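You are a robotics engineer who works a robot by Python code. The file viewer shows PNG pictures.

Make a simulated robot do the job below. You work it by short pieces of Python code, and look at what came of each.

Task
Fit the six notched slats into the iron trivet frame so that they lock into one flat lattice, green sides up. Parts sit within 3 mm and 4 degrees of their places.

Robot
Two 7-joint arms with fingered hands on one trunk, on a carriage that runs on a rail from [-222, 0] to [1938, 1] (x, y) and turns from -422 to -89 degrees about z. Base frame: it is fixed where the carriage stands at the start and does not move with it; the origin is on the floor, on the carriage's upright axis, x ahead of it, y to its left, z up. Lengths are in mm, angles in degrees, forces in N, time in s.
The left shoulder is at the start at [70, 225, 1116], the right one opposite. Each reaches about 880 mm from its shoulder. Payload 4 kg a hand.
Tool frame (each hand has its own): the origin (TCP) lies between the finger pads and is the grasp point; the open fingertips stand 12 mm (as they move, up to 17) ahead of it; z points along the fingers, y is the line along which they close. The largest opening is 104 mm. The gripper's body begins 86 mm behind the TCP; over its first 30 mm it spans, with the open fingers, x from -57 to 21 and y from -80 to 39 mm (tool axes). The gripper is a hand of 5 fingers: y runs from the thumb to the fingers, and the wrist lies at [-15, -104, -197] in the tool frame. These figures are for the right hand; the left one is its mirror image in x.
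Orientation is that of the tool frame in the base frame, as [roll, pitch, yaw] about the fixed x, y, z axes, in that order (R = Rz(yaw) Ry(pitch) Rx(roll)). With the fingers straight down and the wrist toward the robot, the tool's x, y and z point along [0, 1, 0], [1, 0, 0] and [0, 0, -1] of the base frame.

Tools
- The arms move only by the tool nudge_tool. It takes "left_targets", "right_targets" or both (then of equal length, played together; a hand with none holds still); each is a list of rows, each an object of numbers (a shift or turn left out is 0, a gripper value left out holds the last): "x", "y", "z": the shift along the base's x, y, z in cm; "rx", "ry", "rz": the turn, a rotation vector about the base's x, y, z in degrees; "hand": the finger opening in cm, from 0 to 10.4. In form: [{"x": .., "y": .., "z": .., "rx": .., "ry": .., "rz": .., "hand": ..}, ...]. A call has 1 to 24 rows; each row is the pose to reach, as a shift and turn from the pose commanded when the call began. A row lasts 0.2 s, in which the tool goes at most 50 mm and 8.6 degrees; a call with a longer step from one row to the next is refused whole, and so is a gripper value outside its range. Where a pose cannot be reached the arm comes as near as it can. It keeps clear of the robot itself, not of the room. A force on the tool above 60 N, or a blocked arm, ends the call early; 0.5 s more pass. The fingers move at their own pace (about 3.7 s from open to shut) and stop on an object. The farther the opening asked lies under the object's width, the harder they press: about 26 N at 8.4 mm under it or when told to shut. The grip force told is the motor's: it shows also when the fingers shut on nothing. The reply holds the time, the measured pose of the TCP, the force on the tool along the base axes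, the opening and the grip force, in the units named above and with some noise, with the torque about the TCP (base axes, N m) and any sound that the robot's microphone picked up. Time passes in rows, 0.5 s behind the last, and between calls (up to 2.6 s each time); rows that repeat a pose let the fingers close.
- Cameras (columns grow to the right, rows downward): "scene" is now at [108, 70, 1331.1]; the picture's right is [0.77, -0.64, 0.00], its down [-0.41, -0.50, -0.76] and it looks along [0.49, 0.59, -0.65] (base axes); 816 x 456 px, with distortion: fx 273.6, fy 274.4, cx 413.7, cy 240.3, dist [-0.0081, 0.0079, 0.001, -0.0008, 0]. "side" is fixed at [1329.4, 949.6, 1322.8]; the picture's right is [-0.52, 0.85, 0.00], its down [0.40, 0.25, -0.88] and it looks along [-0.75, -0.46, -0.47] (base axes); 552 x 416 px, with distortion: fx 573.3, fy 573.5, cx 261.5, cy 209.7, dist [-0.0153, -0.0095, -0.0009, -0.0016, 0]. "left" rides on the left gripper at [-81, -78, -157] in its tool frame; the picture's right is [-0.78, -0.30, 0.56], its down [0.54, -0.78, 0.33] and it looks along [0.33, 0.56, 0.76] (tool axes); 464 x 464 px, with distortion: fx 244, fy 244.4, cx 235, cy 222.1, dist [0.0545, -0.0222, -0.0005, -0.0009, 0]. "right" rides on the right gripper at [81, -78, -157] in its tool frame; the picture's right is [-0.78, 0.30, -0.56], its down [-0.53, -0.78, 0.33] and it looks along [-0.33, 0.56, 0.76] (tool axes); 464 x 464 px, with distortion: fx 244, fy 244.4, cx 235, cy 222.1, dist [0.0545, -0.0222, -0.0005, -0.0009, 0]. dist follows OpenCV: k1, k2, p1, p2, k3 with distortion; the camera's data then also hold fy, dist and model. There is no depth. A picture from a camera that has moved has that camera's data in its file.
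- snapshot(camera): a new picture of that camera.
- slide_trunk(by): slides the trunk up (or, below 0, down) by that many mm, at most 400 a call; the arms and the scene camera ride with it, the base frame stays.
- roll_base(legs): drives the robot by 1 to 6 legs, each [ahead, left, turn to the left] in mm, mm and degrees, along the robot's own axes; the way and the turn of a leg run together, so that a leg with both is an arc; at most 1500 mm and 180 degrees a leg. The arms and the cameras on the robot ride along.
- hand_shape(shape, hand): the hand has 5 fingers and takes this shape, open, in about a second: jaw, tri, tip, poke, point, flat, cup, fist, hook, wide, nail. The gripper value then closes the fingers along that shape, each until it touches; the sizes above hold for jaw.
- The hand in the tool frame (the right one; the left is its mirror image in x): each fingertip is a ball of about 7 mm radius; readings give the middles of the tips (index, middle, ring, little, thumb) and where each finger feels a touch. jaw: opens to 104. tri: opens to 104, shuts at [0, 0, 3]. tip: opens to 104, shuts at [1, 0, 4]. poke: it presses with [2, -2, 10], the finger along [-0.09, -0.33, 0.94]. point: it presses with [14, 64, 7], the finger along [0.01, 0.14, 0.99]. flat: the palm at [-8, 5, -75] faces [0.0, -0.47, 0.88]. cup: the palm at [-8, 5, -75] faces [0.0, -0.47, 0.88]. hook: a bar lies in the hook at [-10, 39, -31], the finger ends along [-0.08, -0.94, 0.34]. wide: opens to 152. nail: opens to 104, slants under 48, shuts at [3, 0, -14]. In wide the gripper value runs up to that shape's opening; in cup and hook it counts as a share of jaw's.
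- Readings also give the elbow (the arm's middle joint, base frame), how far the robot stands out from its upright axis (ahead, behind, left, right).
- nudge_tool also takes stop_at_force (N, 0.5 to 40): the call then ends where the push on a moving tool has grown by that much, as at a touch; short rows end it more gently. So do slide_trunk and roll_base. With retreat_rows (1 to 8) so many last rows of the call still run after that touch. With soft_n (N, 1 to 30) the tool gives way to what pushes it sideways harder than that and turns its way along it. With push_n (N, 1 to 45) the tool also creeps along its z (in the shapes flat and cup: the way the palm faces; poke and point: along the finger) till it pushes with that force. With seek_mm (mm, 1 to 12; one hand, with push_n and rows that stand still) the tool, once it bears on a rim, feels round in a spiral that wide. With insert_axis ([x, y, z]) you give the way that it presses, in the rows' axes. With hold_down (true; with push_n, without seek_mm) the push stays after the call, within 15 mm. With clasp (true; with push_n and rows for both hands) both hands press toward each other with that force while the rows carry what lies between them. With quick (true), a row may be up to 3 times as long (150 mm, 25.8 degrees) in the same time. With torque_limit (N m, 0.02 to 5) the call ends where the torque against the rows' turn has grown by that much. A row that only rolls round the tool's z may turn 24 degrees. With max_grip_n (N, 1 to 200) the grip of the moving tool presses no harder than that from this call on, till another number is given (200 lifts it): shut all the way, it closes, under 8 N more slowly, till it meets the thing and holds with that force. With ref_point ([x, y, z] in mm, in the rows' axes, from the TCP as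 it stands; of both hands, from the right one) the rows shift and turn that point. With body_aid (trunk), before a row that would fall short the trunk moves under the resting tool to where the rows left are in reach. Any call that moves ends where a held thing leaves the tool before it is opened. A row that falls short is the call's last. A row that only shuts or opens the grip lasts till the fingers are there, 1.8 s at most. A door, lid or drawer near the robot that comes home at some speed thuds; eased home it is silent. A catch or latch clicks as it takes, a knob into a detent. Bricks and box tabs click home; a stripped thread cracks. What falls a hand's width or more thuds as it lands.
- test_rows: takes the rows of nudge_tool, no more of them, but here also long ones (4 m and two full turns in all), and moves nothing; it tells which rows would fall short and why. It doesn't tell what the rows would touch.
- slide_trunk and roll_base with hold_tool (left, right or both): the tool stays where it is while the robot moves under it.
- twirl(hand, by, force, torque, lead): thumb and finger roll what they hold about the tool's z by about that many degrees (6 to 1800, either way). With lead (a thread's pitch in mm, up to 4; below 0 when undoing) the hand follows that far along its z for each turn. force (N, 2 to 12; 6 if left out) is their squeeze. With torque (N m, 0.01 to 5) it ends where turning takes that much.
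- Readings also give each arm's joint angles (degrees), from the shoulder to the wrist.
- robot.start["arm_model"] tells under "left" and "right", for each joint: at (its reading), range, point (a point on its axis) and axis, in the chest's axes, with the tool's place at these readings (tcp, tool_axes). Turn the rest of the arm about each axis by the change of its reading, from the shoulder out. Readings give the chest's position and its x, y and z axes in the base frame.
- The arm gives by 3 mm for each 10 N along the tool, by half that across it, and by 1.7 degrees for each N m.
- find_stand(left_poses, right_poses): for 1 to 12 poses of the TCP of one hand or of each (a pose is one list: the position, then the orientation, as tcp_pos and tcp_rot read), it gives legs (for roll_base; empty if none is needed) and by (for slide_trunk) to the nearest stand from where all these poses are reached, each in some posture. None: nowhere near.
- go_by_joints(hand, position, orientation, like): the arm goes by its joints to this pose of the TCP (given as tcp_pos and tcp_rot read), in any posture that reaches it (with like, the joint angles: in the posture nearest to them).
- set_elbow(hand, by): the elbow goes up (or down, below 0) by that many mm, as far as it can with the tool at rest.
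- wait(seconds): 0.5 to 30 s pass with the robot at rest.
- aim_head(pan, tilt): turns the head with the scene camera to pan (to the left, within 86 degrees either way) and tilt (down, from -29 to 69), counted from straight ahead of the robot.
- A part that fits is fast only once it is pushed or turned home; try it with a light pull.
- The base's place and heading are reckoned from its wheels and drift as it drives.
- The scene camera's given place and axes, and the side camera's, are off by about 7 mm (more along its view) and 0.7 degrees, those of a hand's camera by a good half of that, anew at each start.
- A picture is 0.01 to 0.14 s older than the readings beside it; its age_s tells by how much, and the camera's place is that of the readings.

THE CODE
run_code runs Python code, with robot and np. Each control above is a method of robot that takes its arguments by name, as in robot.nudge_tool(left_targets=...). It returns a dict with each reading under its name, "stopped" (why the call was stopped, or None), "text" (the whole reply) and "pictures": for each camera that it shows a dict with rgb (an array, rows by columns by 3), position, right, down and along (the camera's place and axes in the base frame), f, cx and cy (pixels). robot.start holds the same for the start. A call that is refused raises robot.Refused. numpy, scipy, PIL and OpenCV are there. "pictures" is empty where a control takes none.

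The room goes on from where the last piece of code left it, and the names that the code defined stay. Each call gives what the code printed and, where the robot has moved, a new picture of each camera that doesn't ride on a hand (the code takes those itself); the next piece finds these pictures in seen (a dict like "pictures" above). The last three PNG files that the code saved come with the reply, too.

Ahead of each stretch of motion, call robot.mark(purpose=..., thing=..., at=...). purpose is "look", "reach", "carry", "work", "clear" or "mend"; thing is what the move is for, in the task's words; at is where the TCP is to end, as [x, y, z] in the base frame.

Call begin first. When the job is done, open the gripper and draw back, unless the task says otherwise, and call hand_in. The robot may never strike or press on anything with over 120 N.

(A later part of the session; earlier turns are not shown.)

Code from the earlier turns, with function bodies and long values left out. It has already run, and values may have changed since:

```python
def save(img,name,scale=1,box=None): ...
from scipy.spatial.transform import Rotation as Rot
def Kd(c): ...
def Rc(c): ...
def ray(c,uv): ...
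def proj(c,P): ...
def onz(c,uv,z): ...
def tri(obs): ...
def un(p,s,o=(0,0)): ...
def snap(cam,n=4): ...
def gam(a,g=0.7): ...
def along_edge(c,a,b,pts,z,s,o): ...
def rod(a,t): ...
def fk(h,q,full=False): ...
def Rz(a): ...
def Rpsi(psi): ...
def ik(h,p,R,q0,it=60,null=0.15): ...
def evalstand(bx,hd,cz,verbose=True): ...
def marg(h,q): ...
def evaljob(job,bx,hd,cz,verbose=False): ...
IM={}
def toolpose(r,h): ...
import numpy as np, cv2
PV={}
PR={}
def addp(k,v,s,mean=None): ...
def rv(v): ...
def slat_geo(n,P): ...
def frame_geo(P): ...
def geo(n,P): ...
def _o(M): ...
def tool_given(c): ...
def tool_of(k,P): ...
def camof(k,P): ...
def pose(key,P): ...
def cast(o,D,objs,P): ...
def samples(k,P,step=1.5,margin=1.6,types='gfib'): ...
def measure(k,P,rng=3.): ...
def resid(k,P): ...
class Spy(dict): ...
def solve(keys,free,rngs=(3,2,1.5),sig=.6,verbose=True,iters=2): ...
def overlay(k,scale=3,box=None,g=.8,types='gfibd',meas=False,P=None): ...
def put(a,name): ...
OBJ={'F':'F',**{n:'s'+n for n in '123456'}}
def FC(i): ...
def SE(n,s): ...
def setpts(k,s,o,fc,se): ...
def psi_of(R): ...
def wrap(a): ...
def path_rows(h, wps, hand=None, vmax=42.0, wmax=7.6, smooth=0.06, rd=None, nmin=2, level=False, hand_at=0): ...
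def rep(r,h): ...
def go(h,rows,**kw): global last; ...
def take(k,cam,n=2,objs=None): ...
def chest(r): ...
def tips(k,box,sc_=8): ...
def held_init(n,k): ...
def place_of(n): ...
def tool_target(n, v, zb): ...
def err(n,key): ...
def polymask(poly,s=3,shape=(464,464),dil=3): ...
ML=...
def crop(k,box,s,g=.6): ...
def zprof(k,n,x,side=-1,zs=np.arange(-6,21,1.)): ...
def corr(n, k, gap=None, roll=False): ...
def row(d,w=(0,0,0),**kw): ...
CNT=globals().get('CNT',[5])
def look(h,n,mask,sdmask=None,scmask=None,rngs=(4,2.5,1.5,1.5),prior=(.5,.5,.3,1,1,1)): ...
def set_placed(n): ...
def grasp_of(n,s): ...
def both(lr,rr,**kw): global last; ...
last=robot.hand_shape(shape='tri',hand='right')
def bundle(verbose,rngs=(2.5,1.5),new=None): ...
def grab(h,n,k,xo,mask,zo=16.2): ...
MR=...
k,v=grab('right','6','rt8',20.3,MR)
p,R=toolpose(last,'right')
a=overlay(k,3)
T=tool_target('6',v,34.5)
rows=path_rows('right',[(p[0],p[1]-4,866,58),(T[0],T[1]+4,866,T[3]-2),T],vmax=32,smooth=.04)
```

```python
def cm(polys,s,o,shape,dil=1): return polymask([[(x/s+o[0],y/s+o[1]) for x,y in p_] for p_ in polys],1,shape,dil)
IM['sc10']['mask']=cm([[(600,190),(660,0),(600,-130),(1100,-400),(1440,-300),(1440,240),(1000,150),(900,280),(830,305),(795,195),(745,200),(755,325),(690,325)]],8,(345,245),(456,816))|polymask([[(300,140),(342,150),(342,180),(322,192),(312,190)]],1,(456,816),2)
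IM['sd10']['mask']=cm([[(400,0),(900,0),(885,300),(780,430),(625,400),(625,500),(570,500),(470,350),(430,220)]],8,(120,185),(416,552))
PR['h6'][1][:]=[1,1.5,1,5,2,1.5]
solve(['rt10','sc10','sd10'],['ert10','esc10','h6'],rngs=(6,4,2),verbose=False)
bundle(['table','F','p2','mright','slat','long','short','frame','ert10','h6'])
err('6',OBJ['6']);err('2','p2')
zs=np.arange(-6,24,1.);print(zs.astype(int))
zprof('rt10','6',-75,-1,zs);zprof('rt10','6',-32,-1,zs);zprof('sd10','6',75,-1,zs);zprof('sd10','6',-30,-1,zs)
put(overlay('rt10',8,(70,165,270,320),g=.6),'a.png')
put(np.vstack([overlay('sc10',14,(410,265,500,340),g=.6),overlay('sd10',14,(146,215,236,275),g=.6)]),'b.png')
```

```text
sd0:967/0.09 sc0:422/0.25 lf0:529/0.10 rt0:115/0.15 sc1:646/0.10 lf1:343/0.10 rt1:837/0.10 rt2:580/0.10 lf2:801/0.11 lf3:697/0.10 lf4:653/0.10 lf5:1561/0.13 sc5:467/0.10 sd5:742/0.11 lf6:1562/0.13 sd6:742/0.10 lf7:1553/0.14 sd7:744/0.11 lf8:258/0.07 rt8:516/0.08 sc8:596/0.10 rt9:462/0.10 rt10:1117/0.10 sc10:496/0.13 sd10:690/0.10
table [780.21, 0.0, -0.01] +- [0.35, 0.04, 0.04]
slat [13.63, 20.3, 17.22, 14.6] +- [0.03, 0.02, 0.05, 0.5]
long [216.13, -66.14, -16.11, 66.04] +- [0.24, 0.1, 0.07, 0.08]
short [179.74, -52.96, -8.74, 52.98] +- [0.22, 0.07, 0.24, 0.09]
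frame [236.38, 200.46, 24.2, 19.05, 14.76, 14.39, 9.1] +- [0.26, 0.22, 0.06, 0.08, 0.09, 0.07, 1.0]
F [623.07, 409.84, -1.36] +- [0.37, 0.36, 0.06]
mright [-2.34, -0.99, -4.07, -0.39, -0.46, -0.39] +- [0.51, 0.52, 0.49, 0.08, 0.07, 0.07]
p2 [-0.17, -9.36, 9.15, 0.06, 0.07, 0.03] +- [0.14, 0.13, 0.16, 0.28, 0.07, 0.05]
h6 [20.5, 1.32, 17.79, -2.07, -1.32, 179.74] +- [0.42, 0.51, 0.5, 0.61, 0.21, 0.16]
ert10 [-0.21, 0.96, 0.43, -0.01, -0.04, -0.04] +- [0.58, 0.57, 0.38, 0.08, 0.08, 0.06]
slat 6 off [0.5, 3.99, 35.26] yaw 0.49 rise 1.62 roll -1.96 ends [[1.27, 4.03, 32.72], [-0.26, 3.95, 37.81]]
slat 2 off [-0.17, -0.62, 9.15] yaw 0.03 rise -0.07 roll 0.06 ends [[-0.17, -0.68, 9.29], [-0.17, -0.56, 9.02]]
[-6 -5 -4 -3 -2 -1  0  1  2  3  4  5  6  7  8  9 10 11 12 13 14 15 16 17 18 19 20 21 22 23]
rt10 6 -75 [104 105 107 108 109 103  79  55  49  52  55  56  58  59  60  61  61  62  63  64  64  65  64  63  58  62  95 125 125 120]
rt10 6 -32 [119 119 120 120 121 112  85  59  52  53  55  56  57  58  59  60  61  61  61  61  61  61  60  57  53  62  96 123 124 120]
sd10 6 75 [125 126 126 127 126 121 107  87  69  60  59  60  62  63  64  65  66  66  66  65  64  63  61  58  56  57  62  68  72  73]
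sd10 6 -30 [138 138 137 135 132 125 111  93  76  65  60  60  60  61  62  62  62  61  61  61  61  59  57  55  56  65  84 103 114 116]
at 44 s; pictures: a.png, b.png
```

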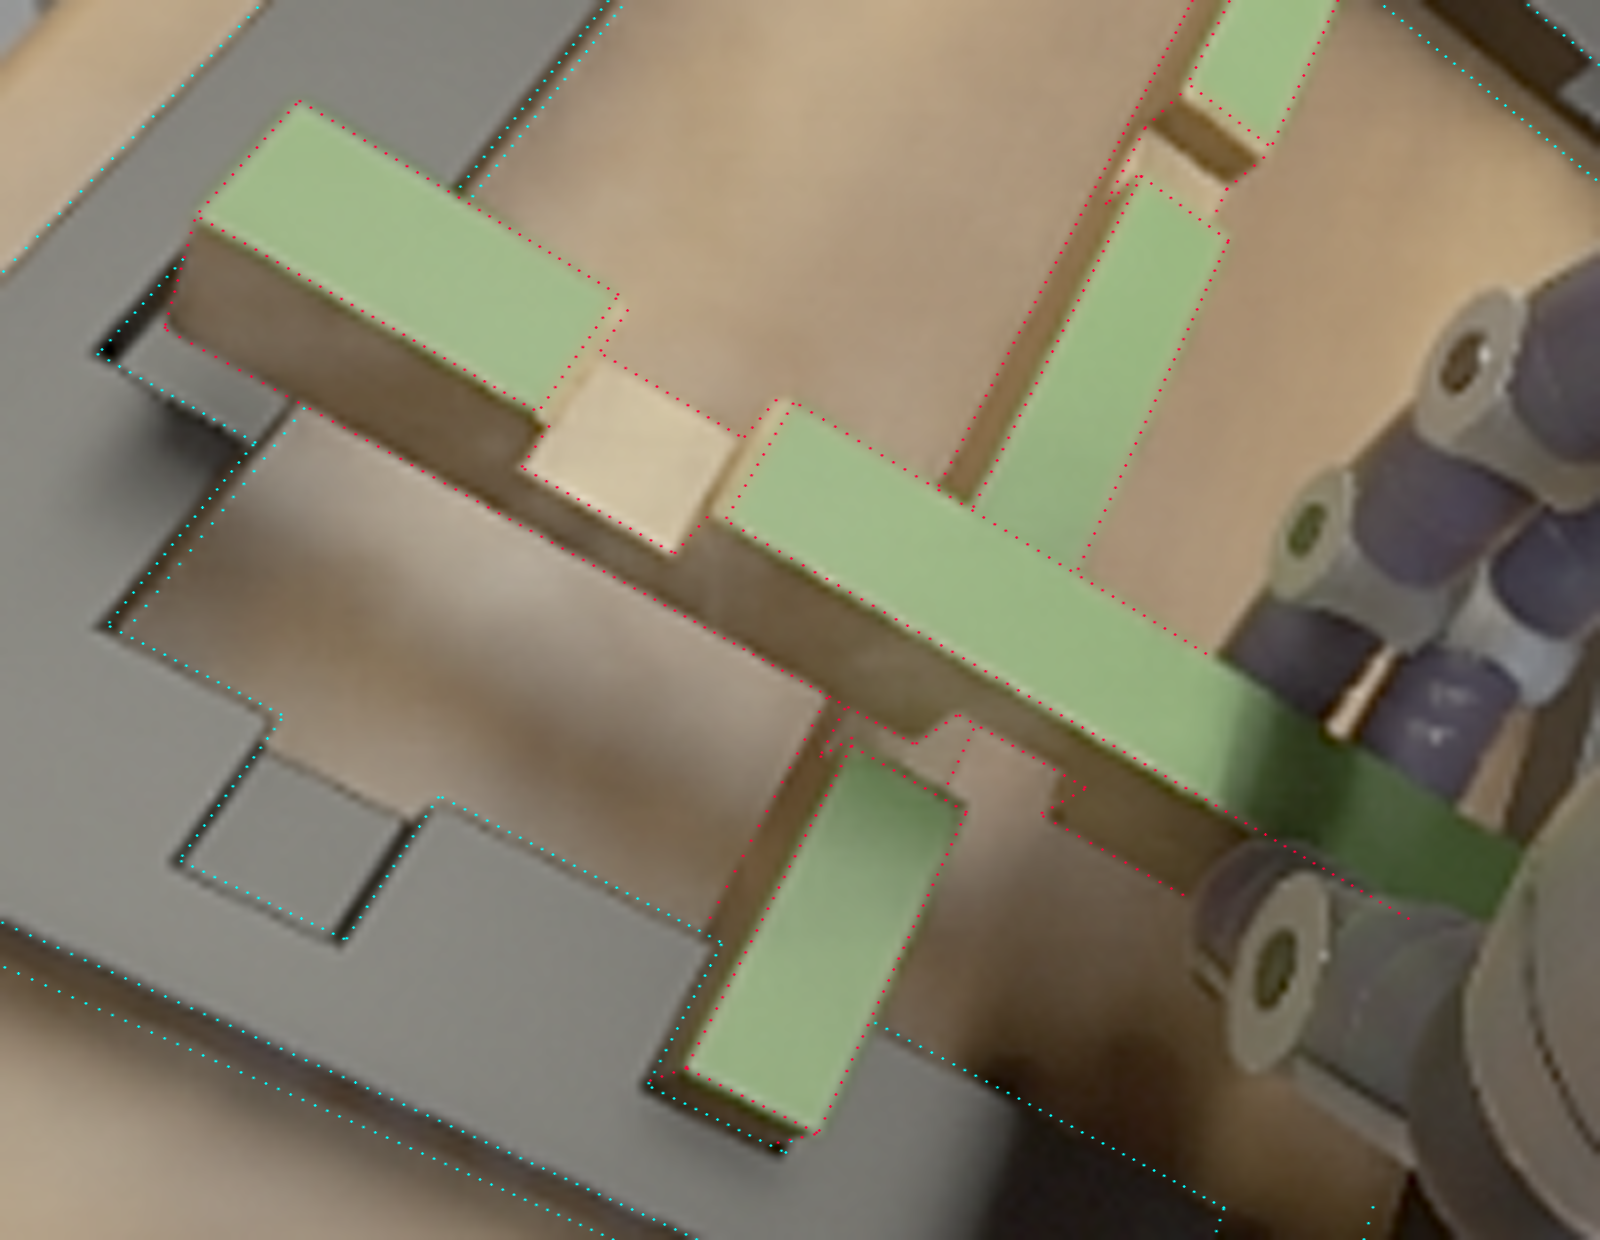

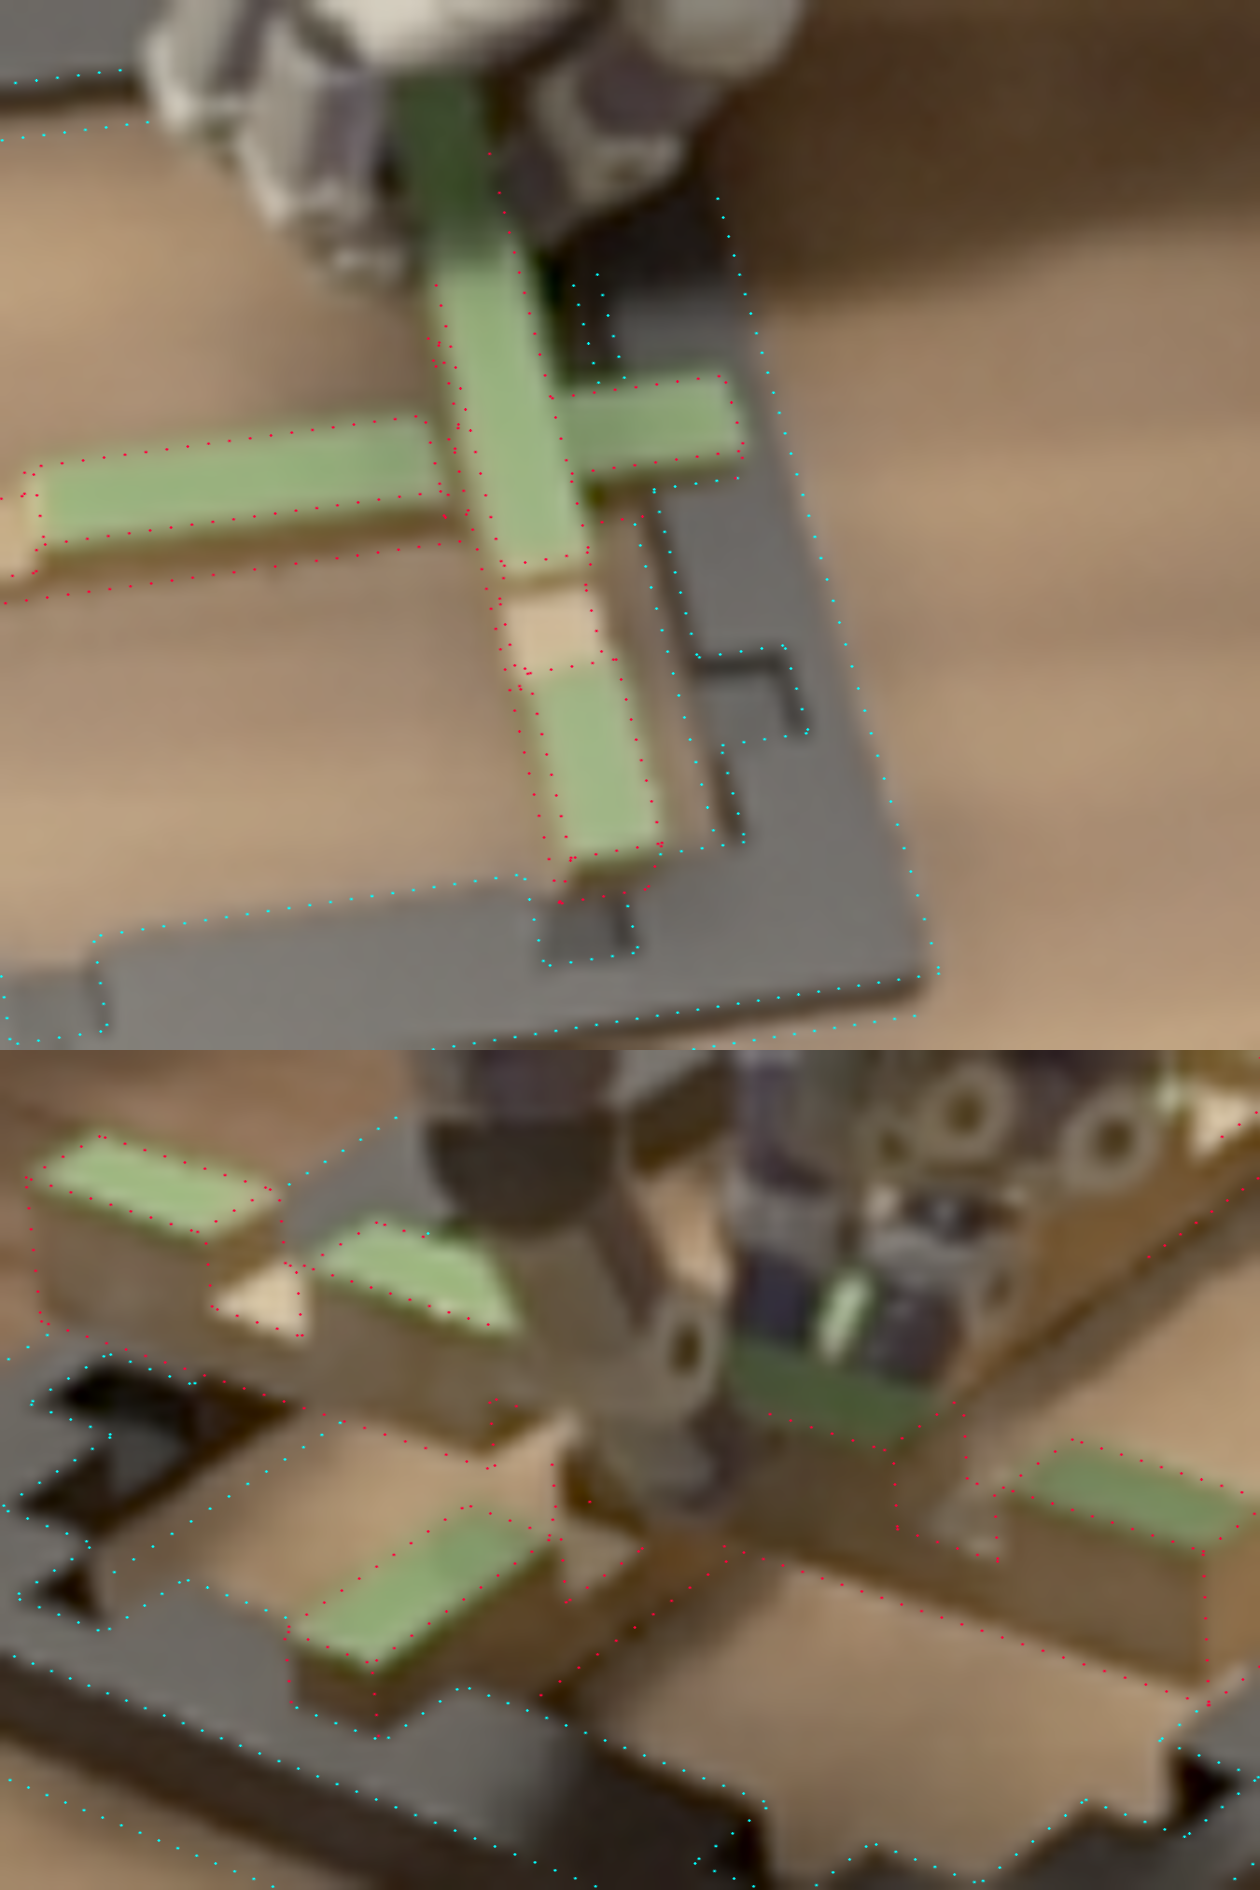

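```python
PV['short'][2]=PR['short'][0][2]=-9.05;PR['short'][1][2]=.1
d,w=corr('6','rt10',2.0,roll=True)
rows=[row((d[0]*.6,d[1]*.6,-1),w*.6),row((d[0],d[1],-3),w),row((d[0],d[1],-6),w),row((d[0],d[1],-10.5),w),row(d,w)]
go('right',rows,stop_at_force=4)
SDM=cm([[(400,0),(900,0),(890,360),(780,480),(625,450),(625,560),(570,560),(470,400),(430,260)]],8,(120,185),(416,552))
SCM=cm([[(590,210),(650,0),(600,-130),(1100,-400),(1440,-300),(1440,280),(1000,190),(900,310),(830,335),(790,215),(740,220),(750,355),(680,355)]],8,(345,245),(456,816))|polymask([[(300,140),(342,150),(342,180),(322,192),(312,190)]],1,(456,816),2)
k=look('right','6',MR,SDM,SCM,rngs=(5,3,1.5,1.5))
put(overlay(k,7,(60,150,290,340),g=.6),'a.png')
```

```text
corr [0.18, -3.5, -14.86] [-1.58, 2.0, -0.46]
t 45.8 right pos [692.7 428.8 817.8] rot [177.9, -1.7, -90.8] psi 179.1 F [-0.2, 0.7, 0.0] M [0.04, 0.02, 0.01] w 14.9 gf 18.1 stop None chest 1191.2
    right_touch: [[8.3, 8.6, 3.2], [-9.1, 8.7, 2.5], -, -, [0.4, -4.5, 0.9]]
    right joints allow a turn about the tool's z of: [130.0, -150.0]
rt11:1017/0.13 sd11:681/0.10 sc11:485/0.13
h6_11 [20.53, 1.29, 17.68, -2.03, -1.1, 179.88] +- [0.09, 0.22, 0.19, 0.48, 0.2, 0.13]
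ert11 [0.06, 0.89, -0.6, 0.08, -0.08, 0.02] +- [0.06, 0.03, 0.05, 0.03, 0.02, 0.02]
slat 6 off [0.9, -0.18, 20.08] yaw 0.47 rise -0.44 roll 0.07 ends [[1.62, -0.18, 20.77], [0.17, -0.19, 19.39]]
at 46 s; pictures: scene, side, a.png
```

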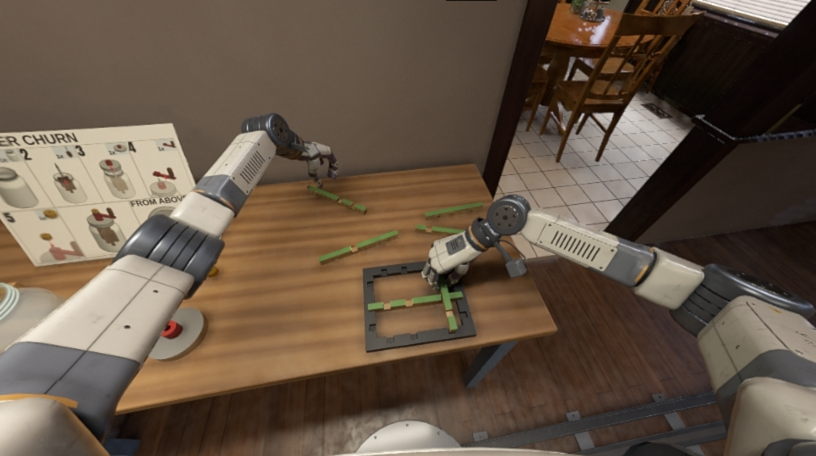

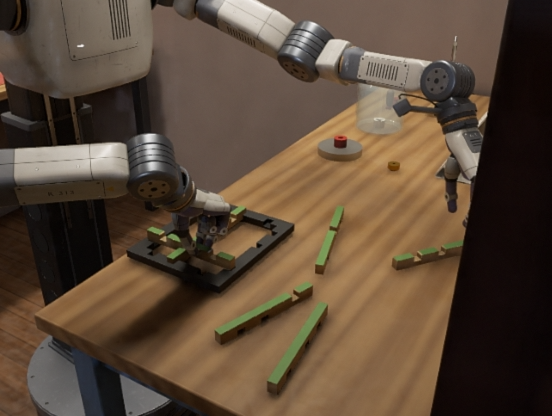

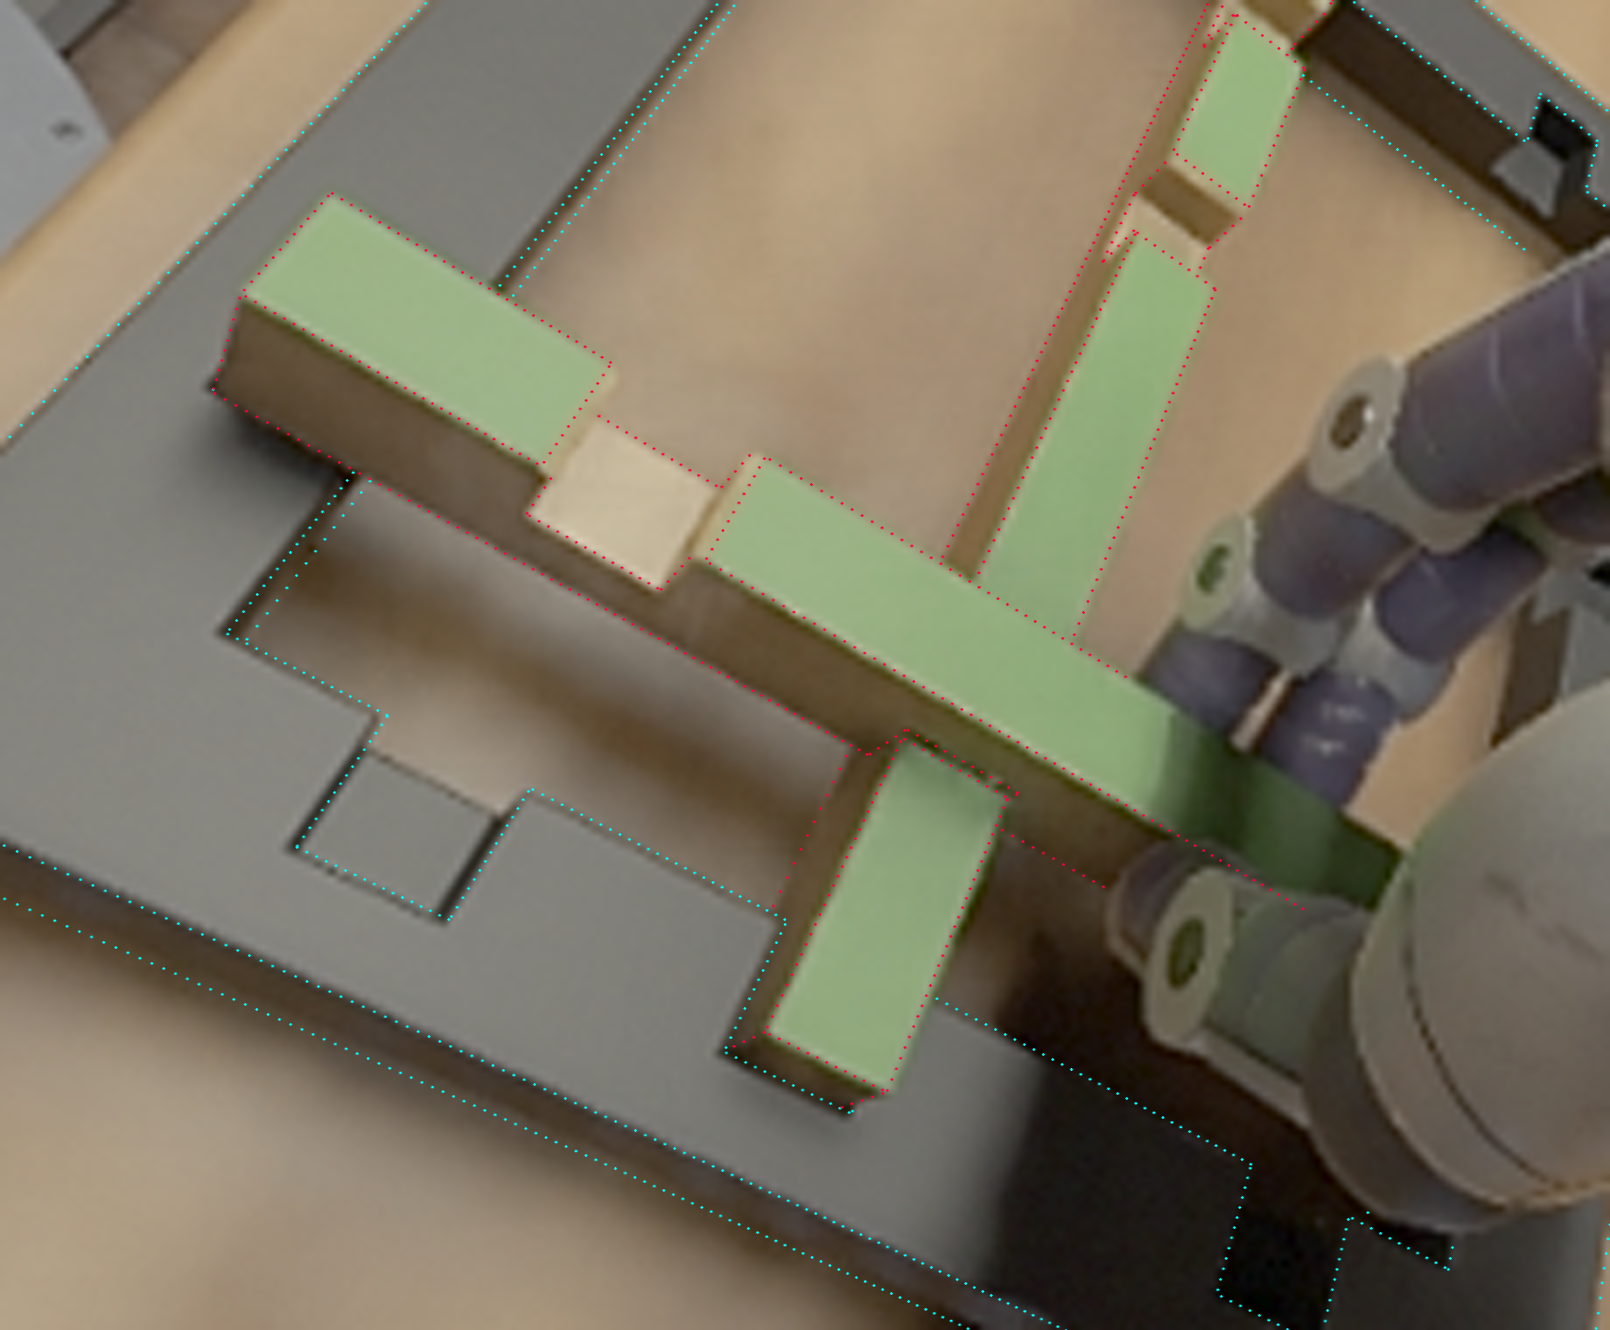

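```python
d,w=corr('6',k,1.0,roll=False)
go('right',[row(d*.7,w*.7),row(d,w)])
k=look('right','6',MR,SDM,SCM,rngs=(3,1.5,1.5))
put(overlay(k,7,(60,150,290,340),g=.6),'a.png')
```

```text
corr [-0.72, 0.06, 0.13] [0.44, -0.01, -0.46]
t 46.3 right pos [692.4 428.8 818. ] rot [177.9, -1.2, -91.3] psi 178.7 F [0.9, -0.4, -0.6] M [0.01, -0.02, -0.01] w 14.9 gf 18.1 stop None chest 1191.2
    right_touch: [[7.0, 9.3, 2.7], [-9.1, 9.0, 3.5], -, -, [1.1, -4.8, 1.2]]
    right joints allow a turn about the tool's z of: [130.0, -150.0]
rt12:1024/0.14 sd12:683/0.10 sc12:483/0.11
h6_12 [20.53, 1.28, 17.65, -2.04, -1.09, 179.88] +- [0.09, 0.22, 0.19, 0.48, 0.2, 0.13]
ert12 [0.12, 1.4, -0.33, 0.02, -0.02, -0.06] +- [0.06, 0.03, 0.05, 0.03, 0.02, 0.02]
slat 6 off [0.43, -0.12, 20.22] yaw -0.05 rise 0.03 roll 0.05 ends [[0.34, -0.12, 20.17], [0.52, -0.12, 20.27]]
at 46 s; pictures: scene, side, a.png
```

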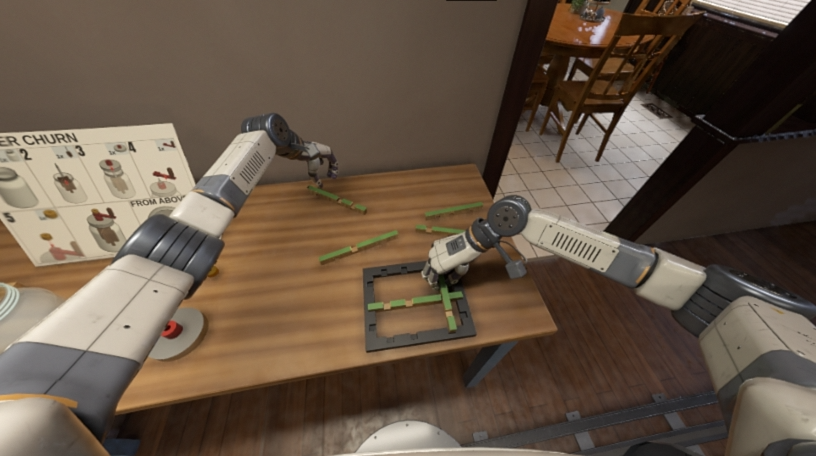

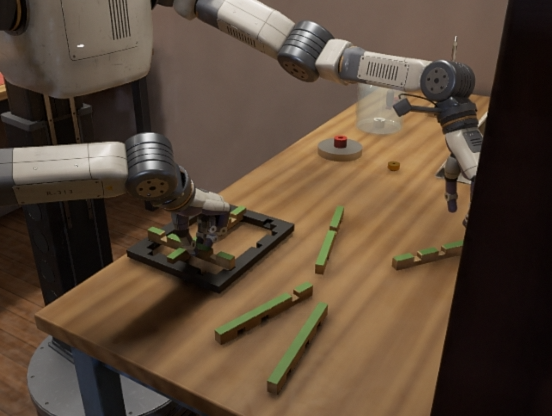

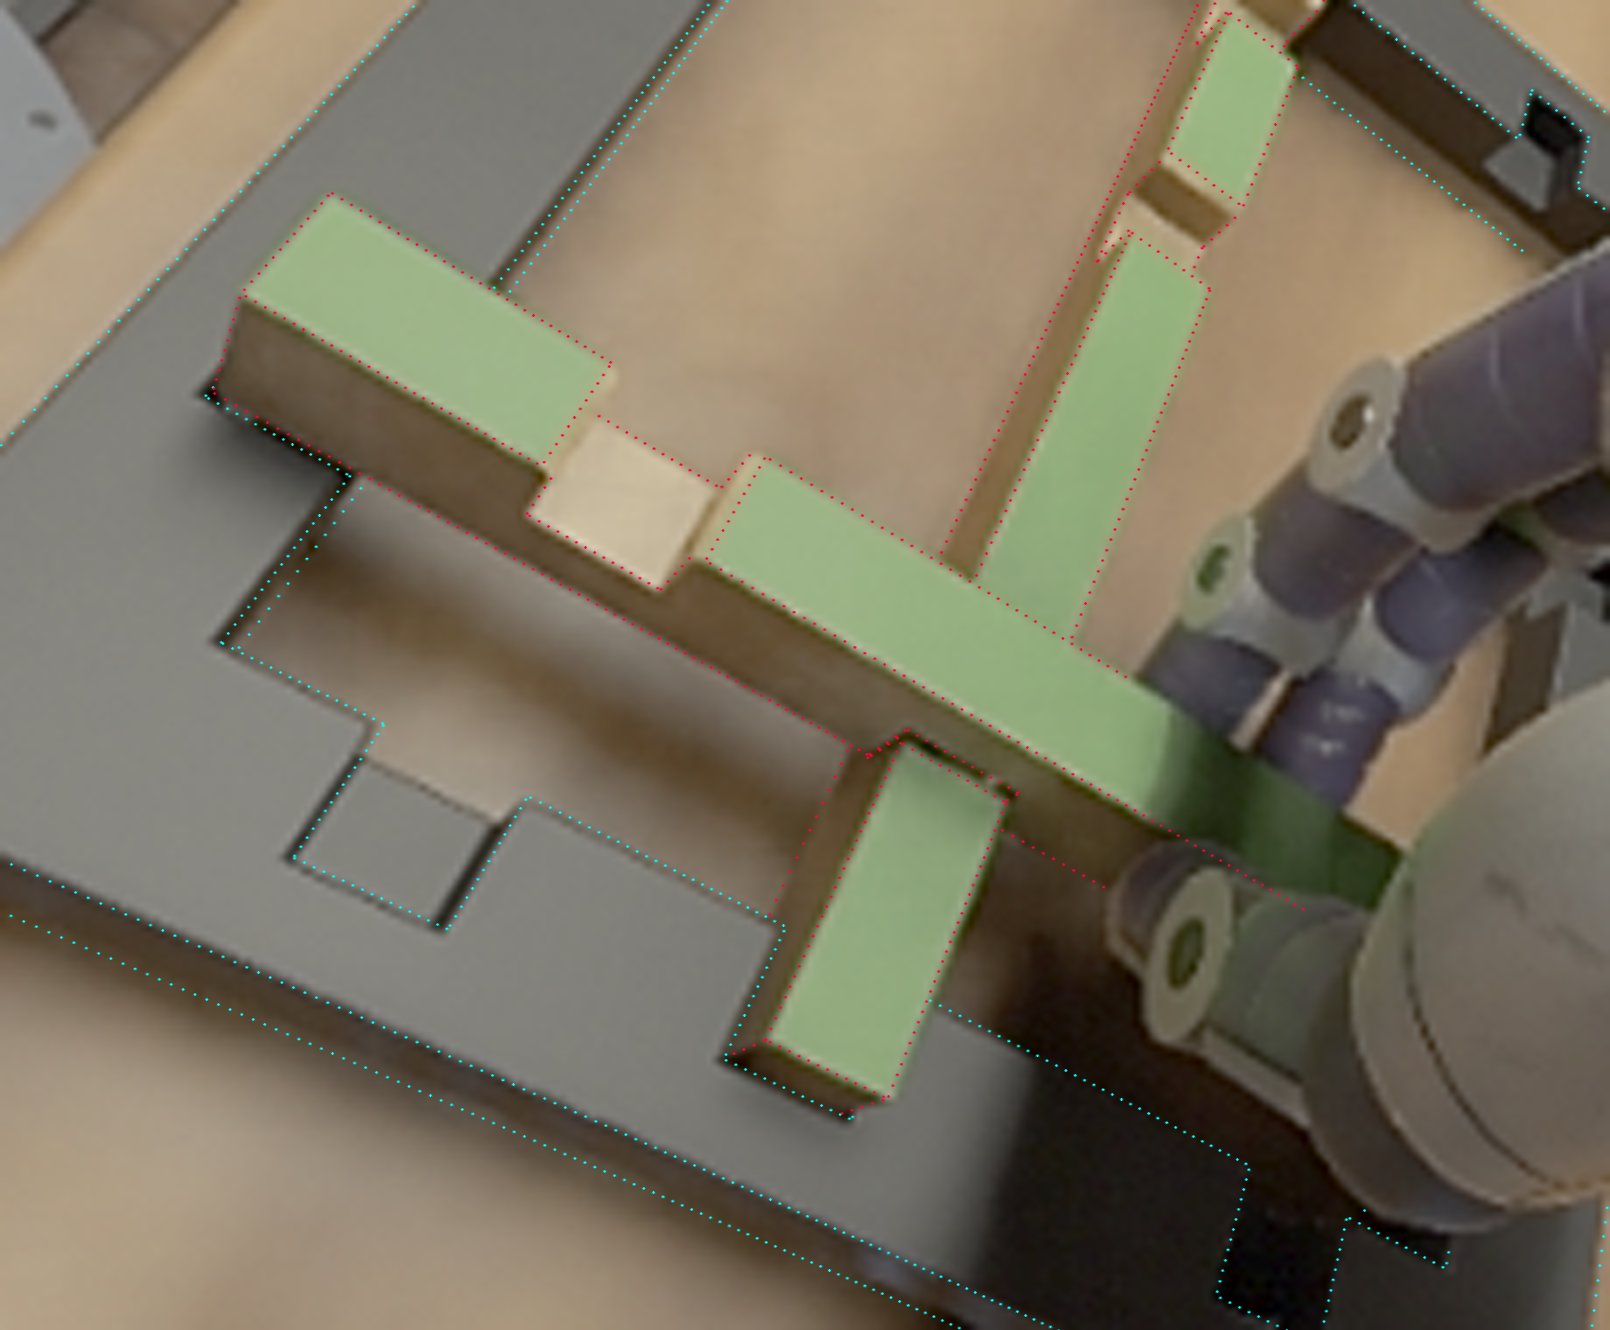

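```python
def insert(h,d,w,depth,F=5):
    zs=[0,.7,1.7,3,5,7,8.5,10]+[depth-1.1,depth]
    return go(h,[row((d[0],d[1],-z),w) for z in zs],stop_at_force=F)
insert('right',(-.55,.05),(0,0,.03),12.4)
k=look('right','6',MR,SDM,SCM,rngs=(5,3,1.5,1.5))
put(overlay(k,7,(60,150,290,340),g=.6),'a.png')
```

```text
t 48.7 right pos [691.  428.5 807.1] rot [177.9, -1.2, -91.3] psi 178.7 F [-0.1, -0.8, 1.3] M [-0.01, 0.01, -0.02] w 15.0 gf 17.5 stop None chest 1191.2
    right_touch: [[7.4, 7.7, 3.0], [-8.4, 8.2, 2.6], -, -, [0.4, -6.0, 2.3]]
    right joints allow a turn about the tool's z of: [130.0, -150.0]
rt13:1047/0.14 sd13:669/0.09 sc13:482/0.12
h6_13 [20.74, 1.12, 17.63, -0.87, -0.8, 180.06] +- [0.09, 0.22, 0.19, 0.5, 0.2, 0.14]
ert13 [-0.37, 1.56, -1.12, 0.07, -0.13, -0.08] +- [0.06, 0.03, 0.05, 0.02, 0.02, 0.02]
slat 6 off [-0.29, -0.02, 8.81] yaw 0.14 rise -0.21 roll 1.16 ends [[-0.07, -0.02, 9.14], [-0.5, -0.03, 8.47]]
at 49 s; pictures: scene, side, a.png
```

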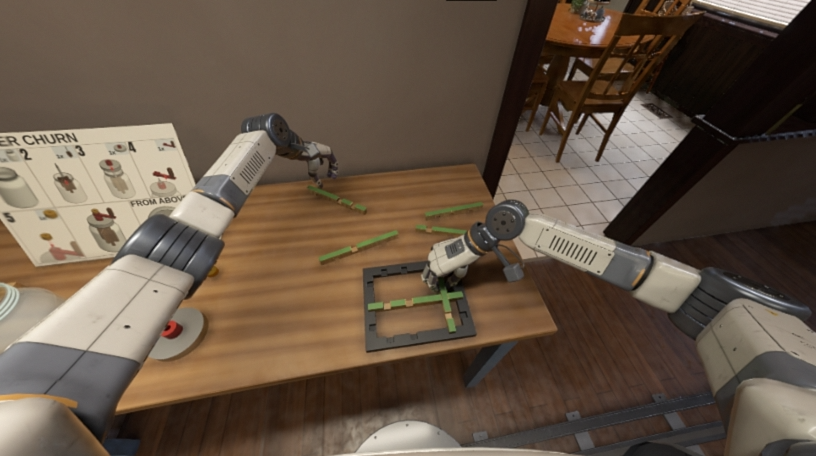

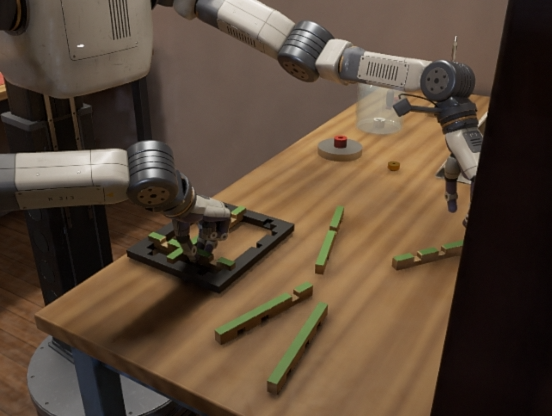

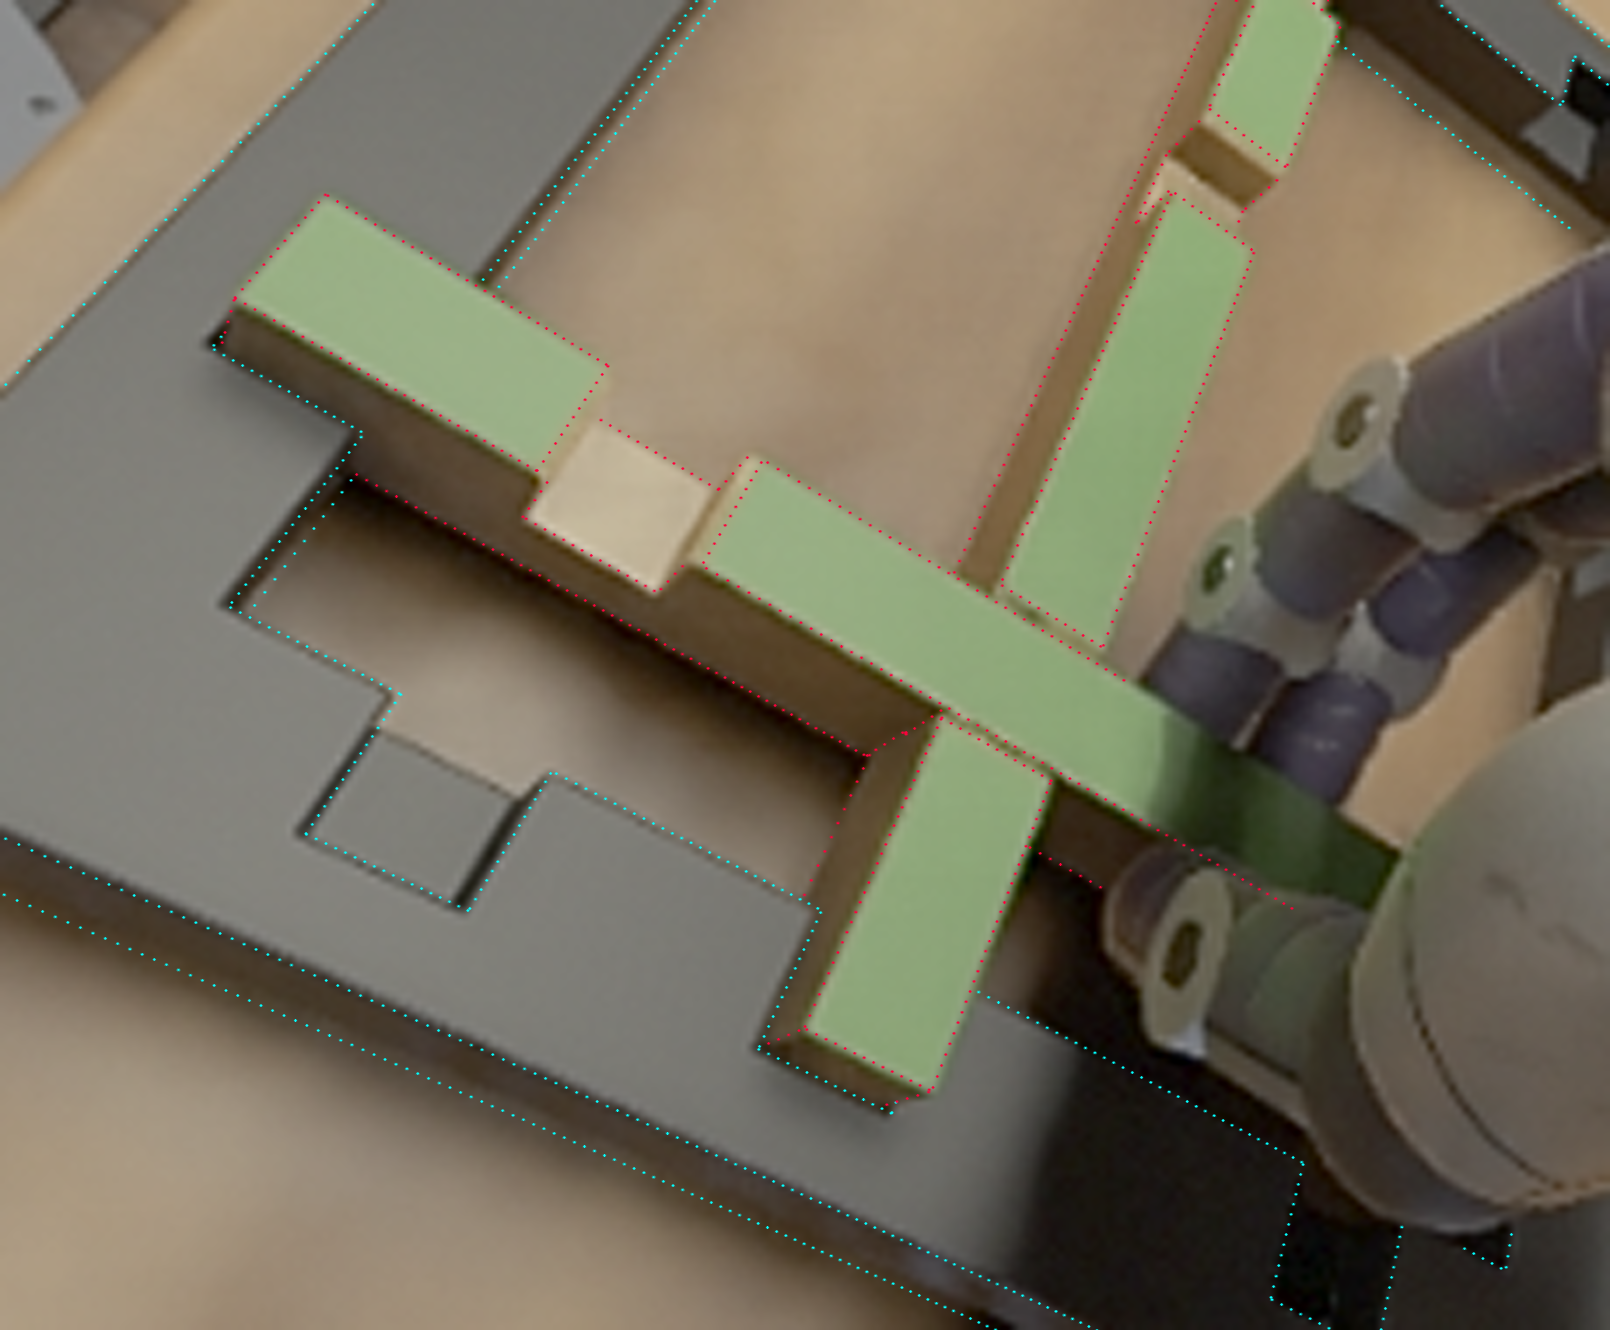

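```python
robot.mark(purpose="clear",thing="short slat with two top notches",at=[955,565,855])
p,R=toolpose(last,'right')
rows=[dict(hand=2.4)]+path_rows('right',[(p[0],p[1],862,psi_of(R)),(955,565,855,118)],hand=34,smooth=.04,level=True,hand_at=3)
print(robot.test_rows(right_targets=rows)['text'].splitlines()[0]);print(np.array([[r_.get('x',0)*10,r_.get('y',0)*10,r_.get('z',0)*10] for r_ in rows[:5]]))
go('right',rows)
set_placed('6')
g3=grasp_of('3',15.5)
robot.mark(purpose="reach",thing="long slat with two top notches",at=[g3[0],g3[1],797])
go('left',path_rows('left',[(g3[0],g3[1],808,PV['s3'][2]-90)],nmin=4,level=True))
CNT[0]=14;take('lf14','left');take('sc14','scene',3);take('sd14','side',3)
solve(['lf14'],['elf14'],rngs=(5,3,1.5));print(held_init('3','lf14').round(2).tolist())
put(overlay('lf14',2),'a.png')
```

```text
every row is in reach
[[ 0.   0.   0. ]
 [ 0.   0.  18.3]
 [ 8.6  4.4 51.6]
 [40.2 20.8 53.8]
 [71.9 37.2 53. ]]
t 52.2 right pos [954.5 565.5 852.7] rot [179.9, -0.1, -152.0] psi 118.0 F [-0.2, -0.5, 0.1] M [0.04, 0.01, 0.02] w 34.4 gf 0.0 stop None chest 1191.5
    right joints allow a turn about the tool's z of: [200.0, -90.0]
t 53.3 left pos [429.4 788.4 808.5] rot [179.6, -0.2, 143.1] psi 53.1 F [0.0, 0.5, -0.2] M [0.02, -0.02, 0.0] w 34.8 gf 0.1 stop None chest 1191.5
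    left joints allow a turn about the tool's z of: [10.0, -80.0]
lf14:260/0.08
elf14 [-0.36, 1.11, 0.57, 0.01, 0.01, -0.0] +- [0.09, 0.1, 0.22, 0.11, 0.1, 0.06]
[-16.27, 0.23, 26.17, 0.0, 0.0, 0.1]
at 53 s; pictures: scene, side, a.png
```

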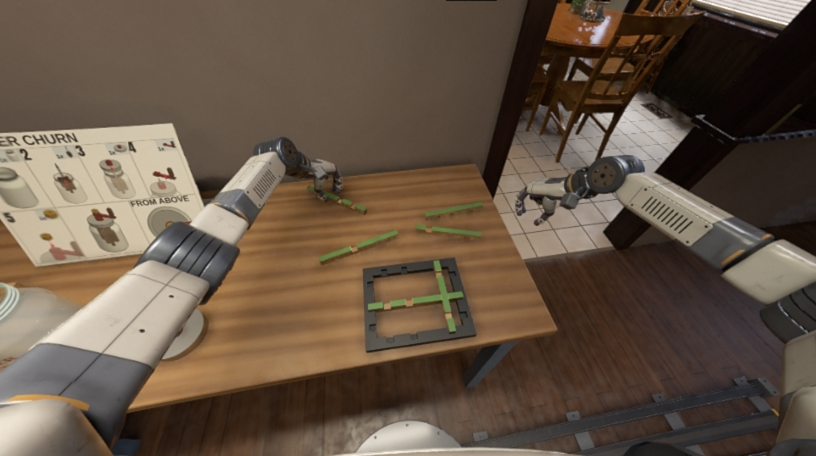

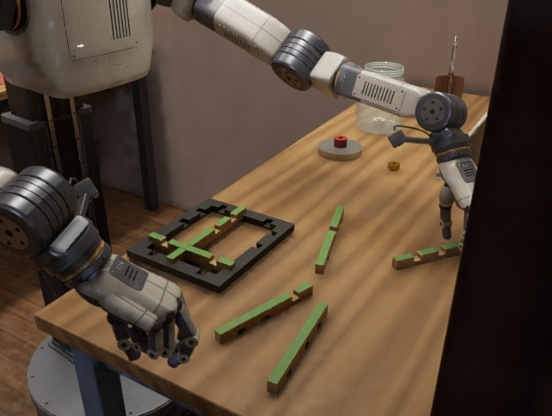

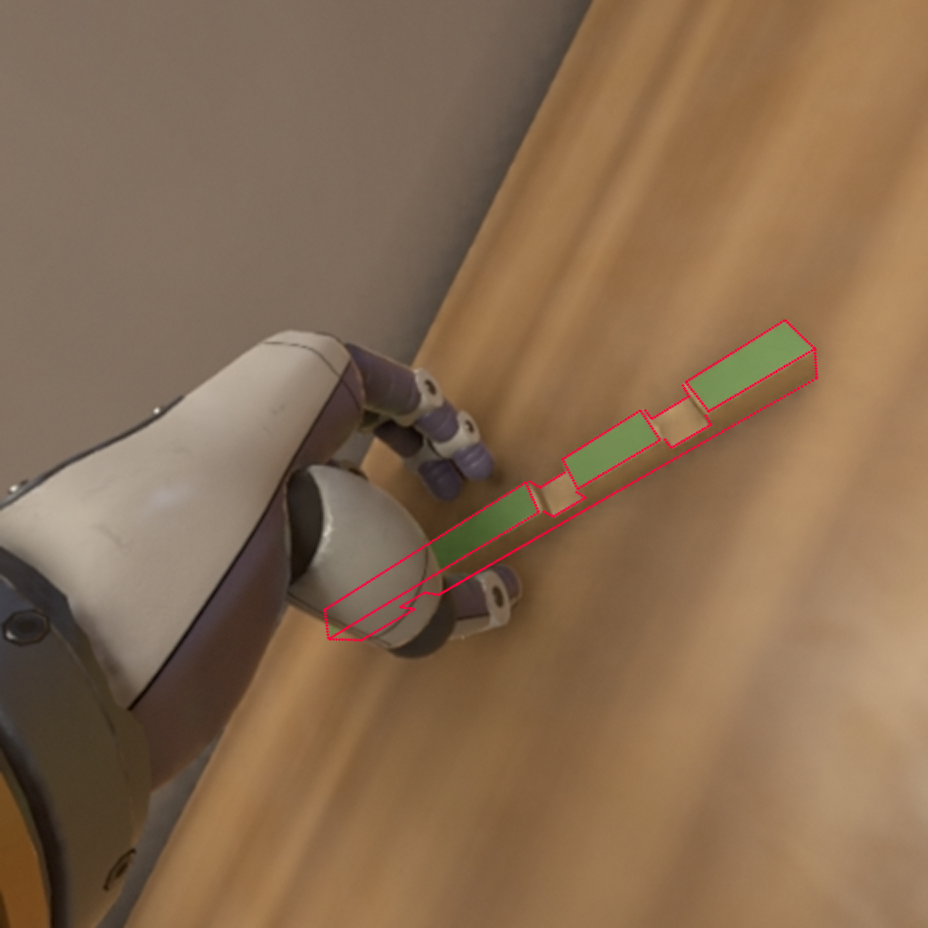

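```python
v=held_init('3','lf14');v[2]=17.8
T=tool_target('3',v,35);print(T)
p,R=toolpose(last,'left')
rows=path_rows('left',[(p[0],p[1]-4,866,51),(T[0],T[1]+4,866,T[3]+2),np.r_[T[:2],805,T[3]]],vmax=34,wmax=8.2,smooth=.035)
tx=robot.test_rows(left_targets=rows)['text'];print(len(rows),tx)
if tx.startswith('every row'):
    k,v=grab('left','3','lf14',-16,ML,zo=17.8)
    put(overlay(k,5,(130,130,440,350),g=.6),'a.png')
```

```text
[638.1 356.7 833.  -91.5]
22 every row is in reach
left fingertips at the last pose, as now bent (base frame): [[629.0, 334.0, 800.0], [647.0, 333.0, 800.0], [663.0, 364.0, 859.0], [675.0, 365.0, 866.0], [639.0, 383.0, 801.0]]
t 55.6 left pos [429.2 789.1 800.2] rot [-179.9, -0.1, 143.1] psi 53.1 F [1.1, 0.2, 2.0] M [-0.01, 0.01, 0.0] w 13.2 gf 18.2 stop None chest 1191.5
    left_touch: [[-9.5, 8.4, 3.0], [9.4, 7.1, 2.9], -, -, [0.3, -6.4, 1.8]]
    left joints allow a turn about the tool's z of: [0.0, -80.0]
lf15:231/0.37
s3g [441.17, 782.14, 144.67] +- [0.78, 0.78, 0.14]
elf15 [-0.04, -0.15, 0.21, 0.09, -0.03, -0.0] +- [0.77, 0.77, 0.18, 0.11, 0.1, 0.12]
in hand [-15.68, 2.64, 18.95, 0.0, 0.0, 1.6]
at 56 s; pictures: scene, side, a.png
```

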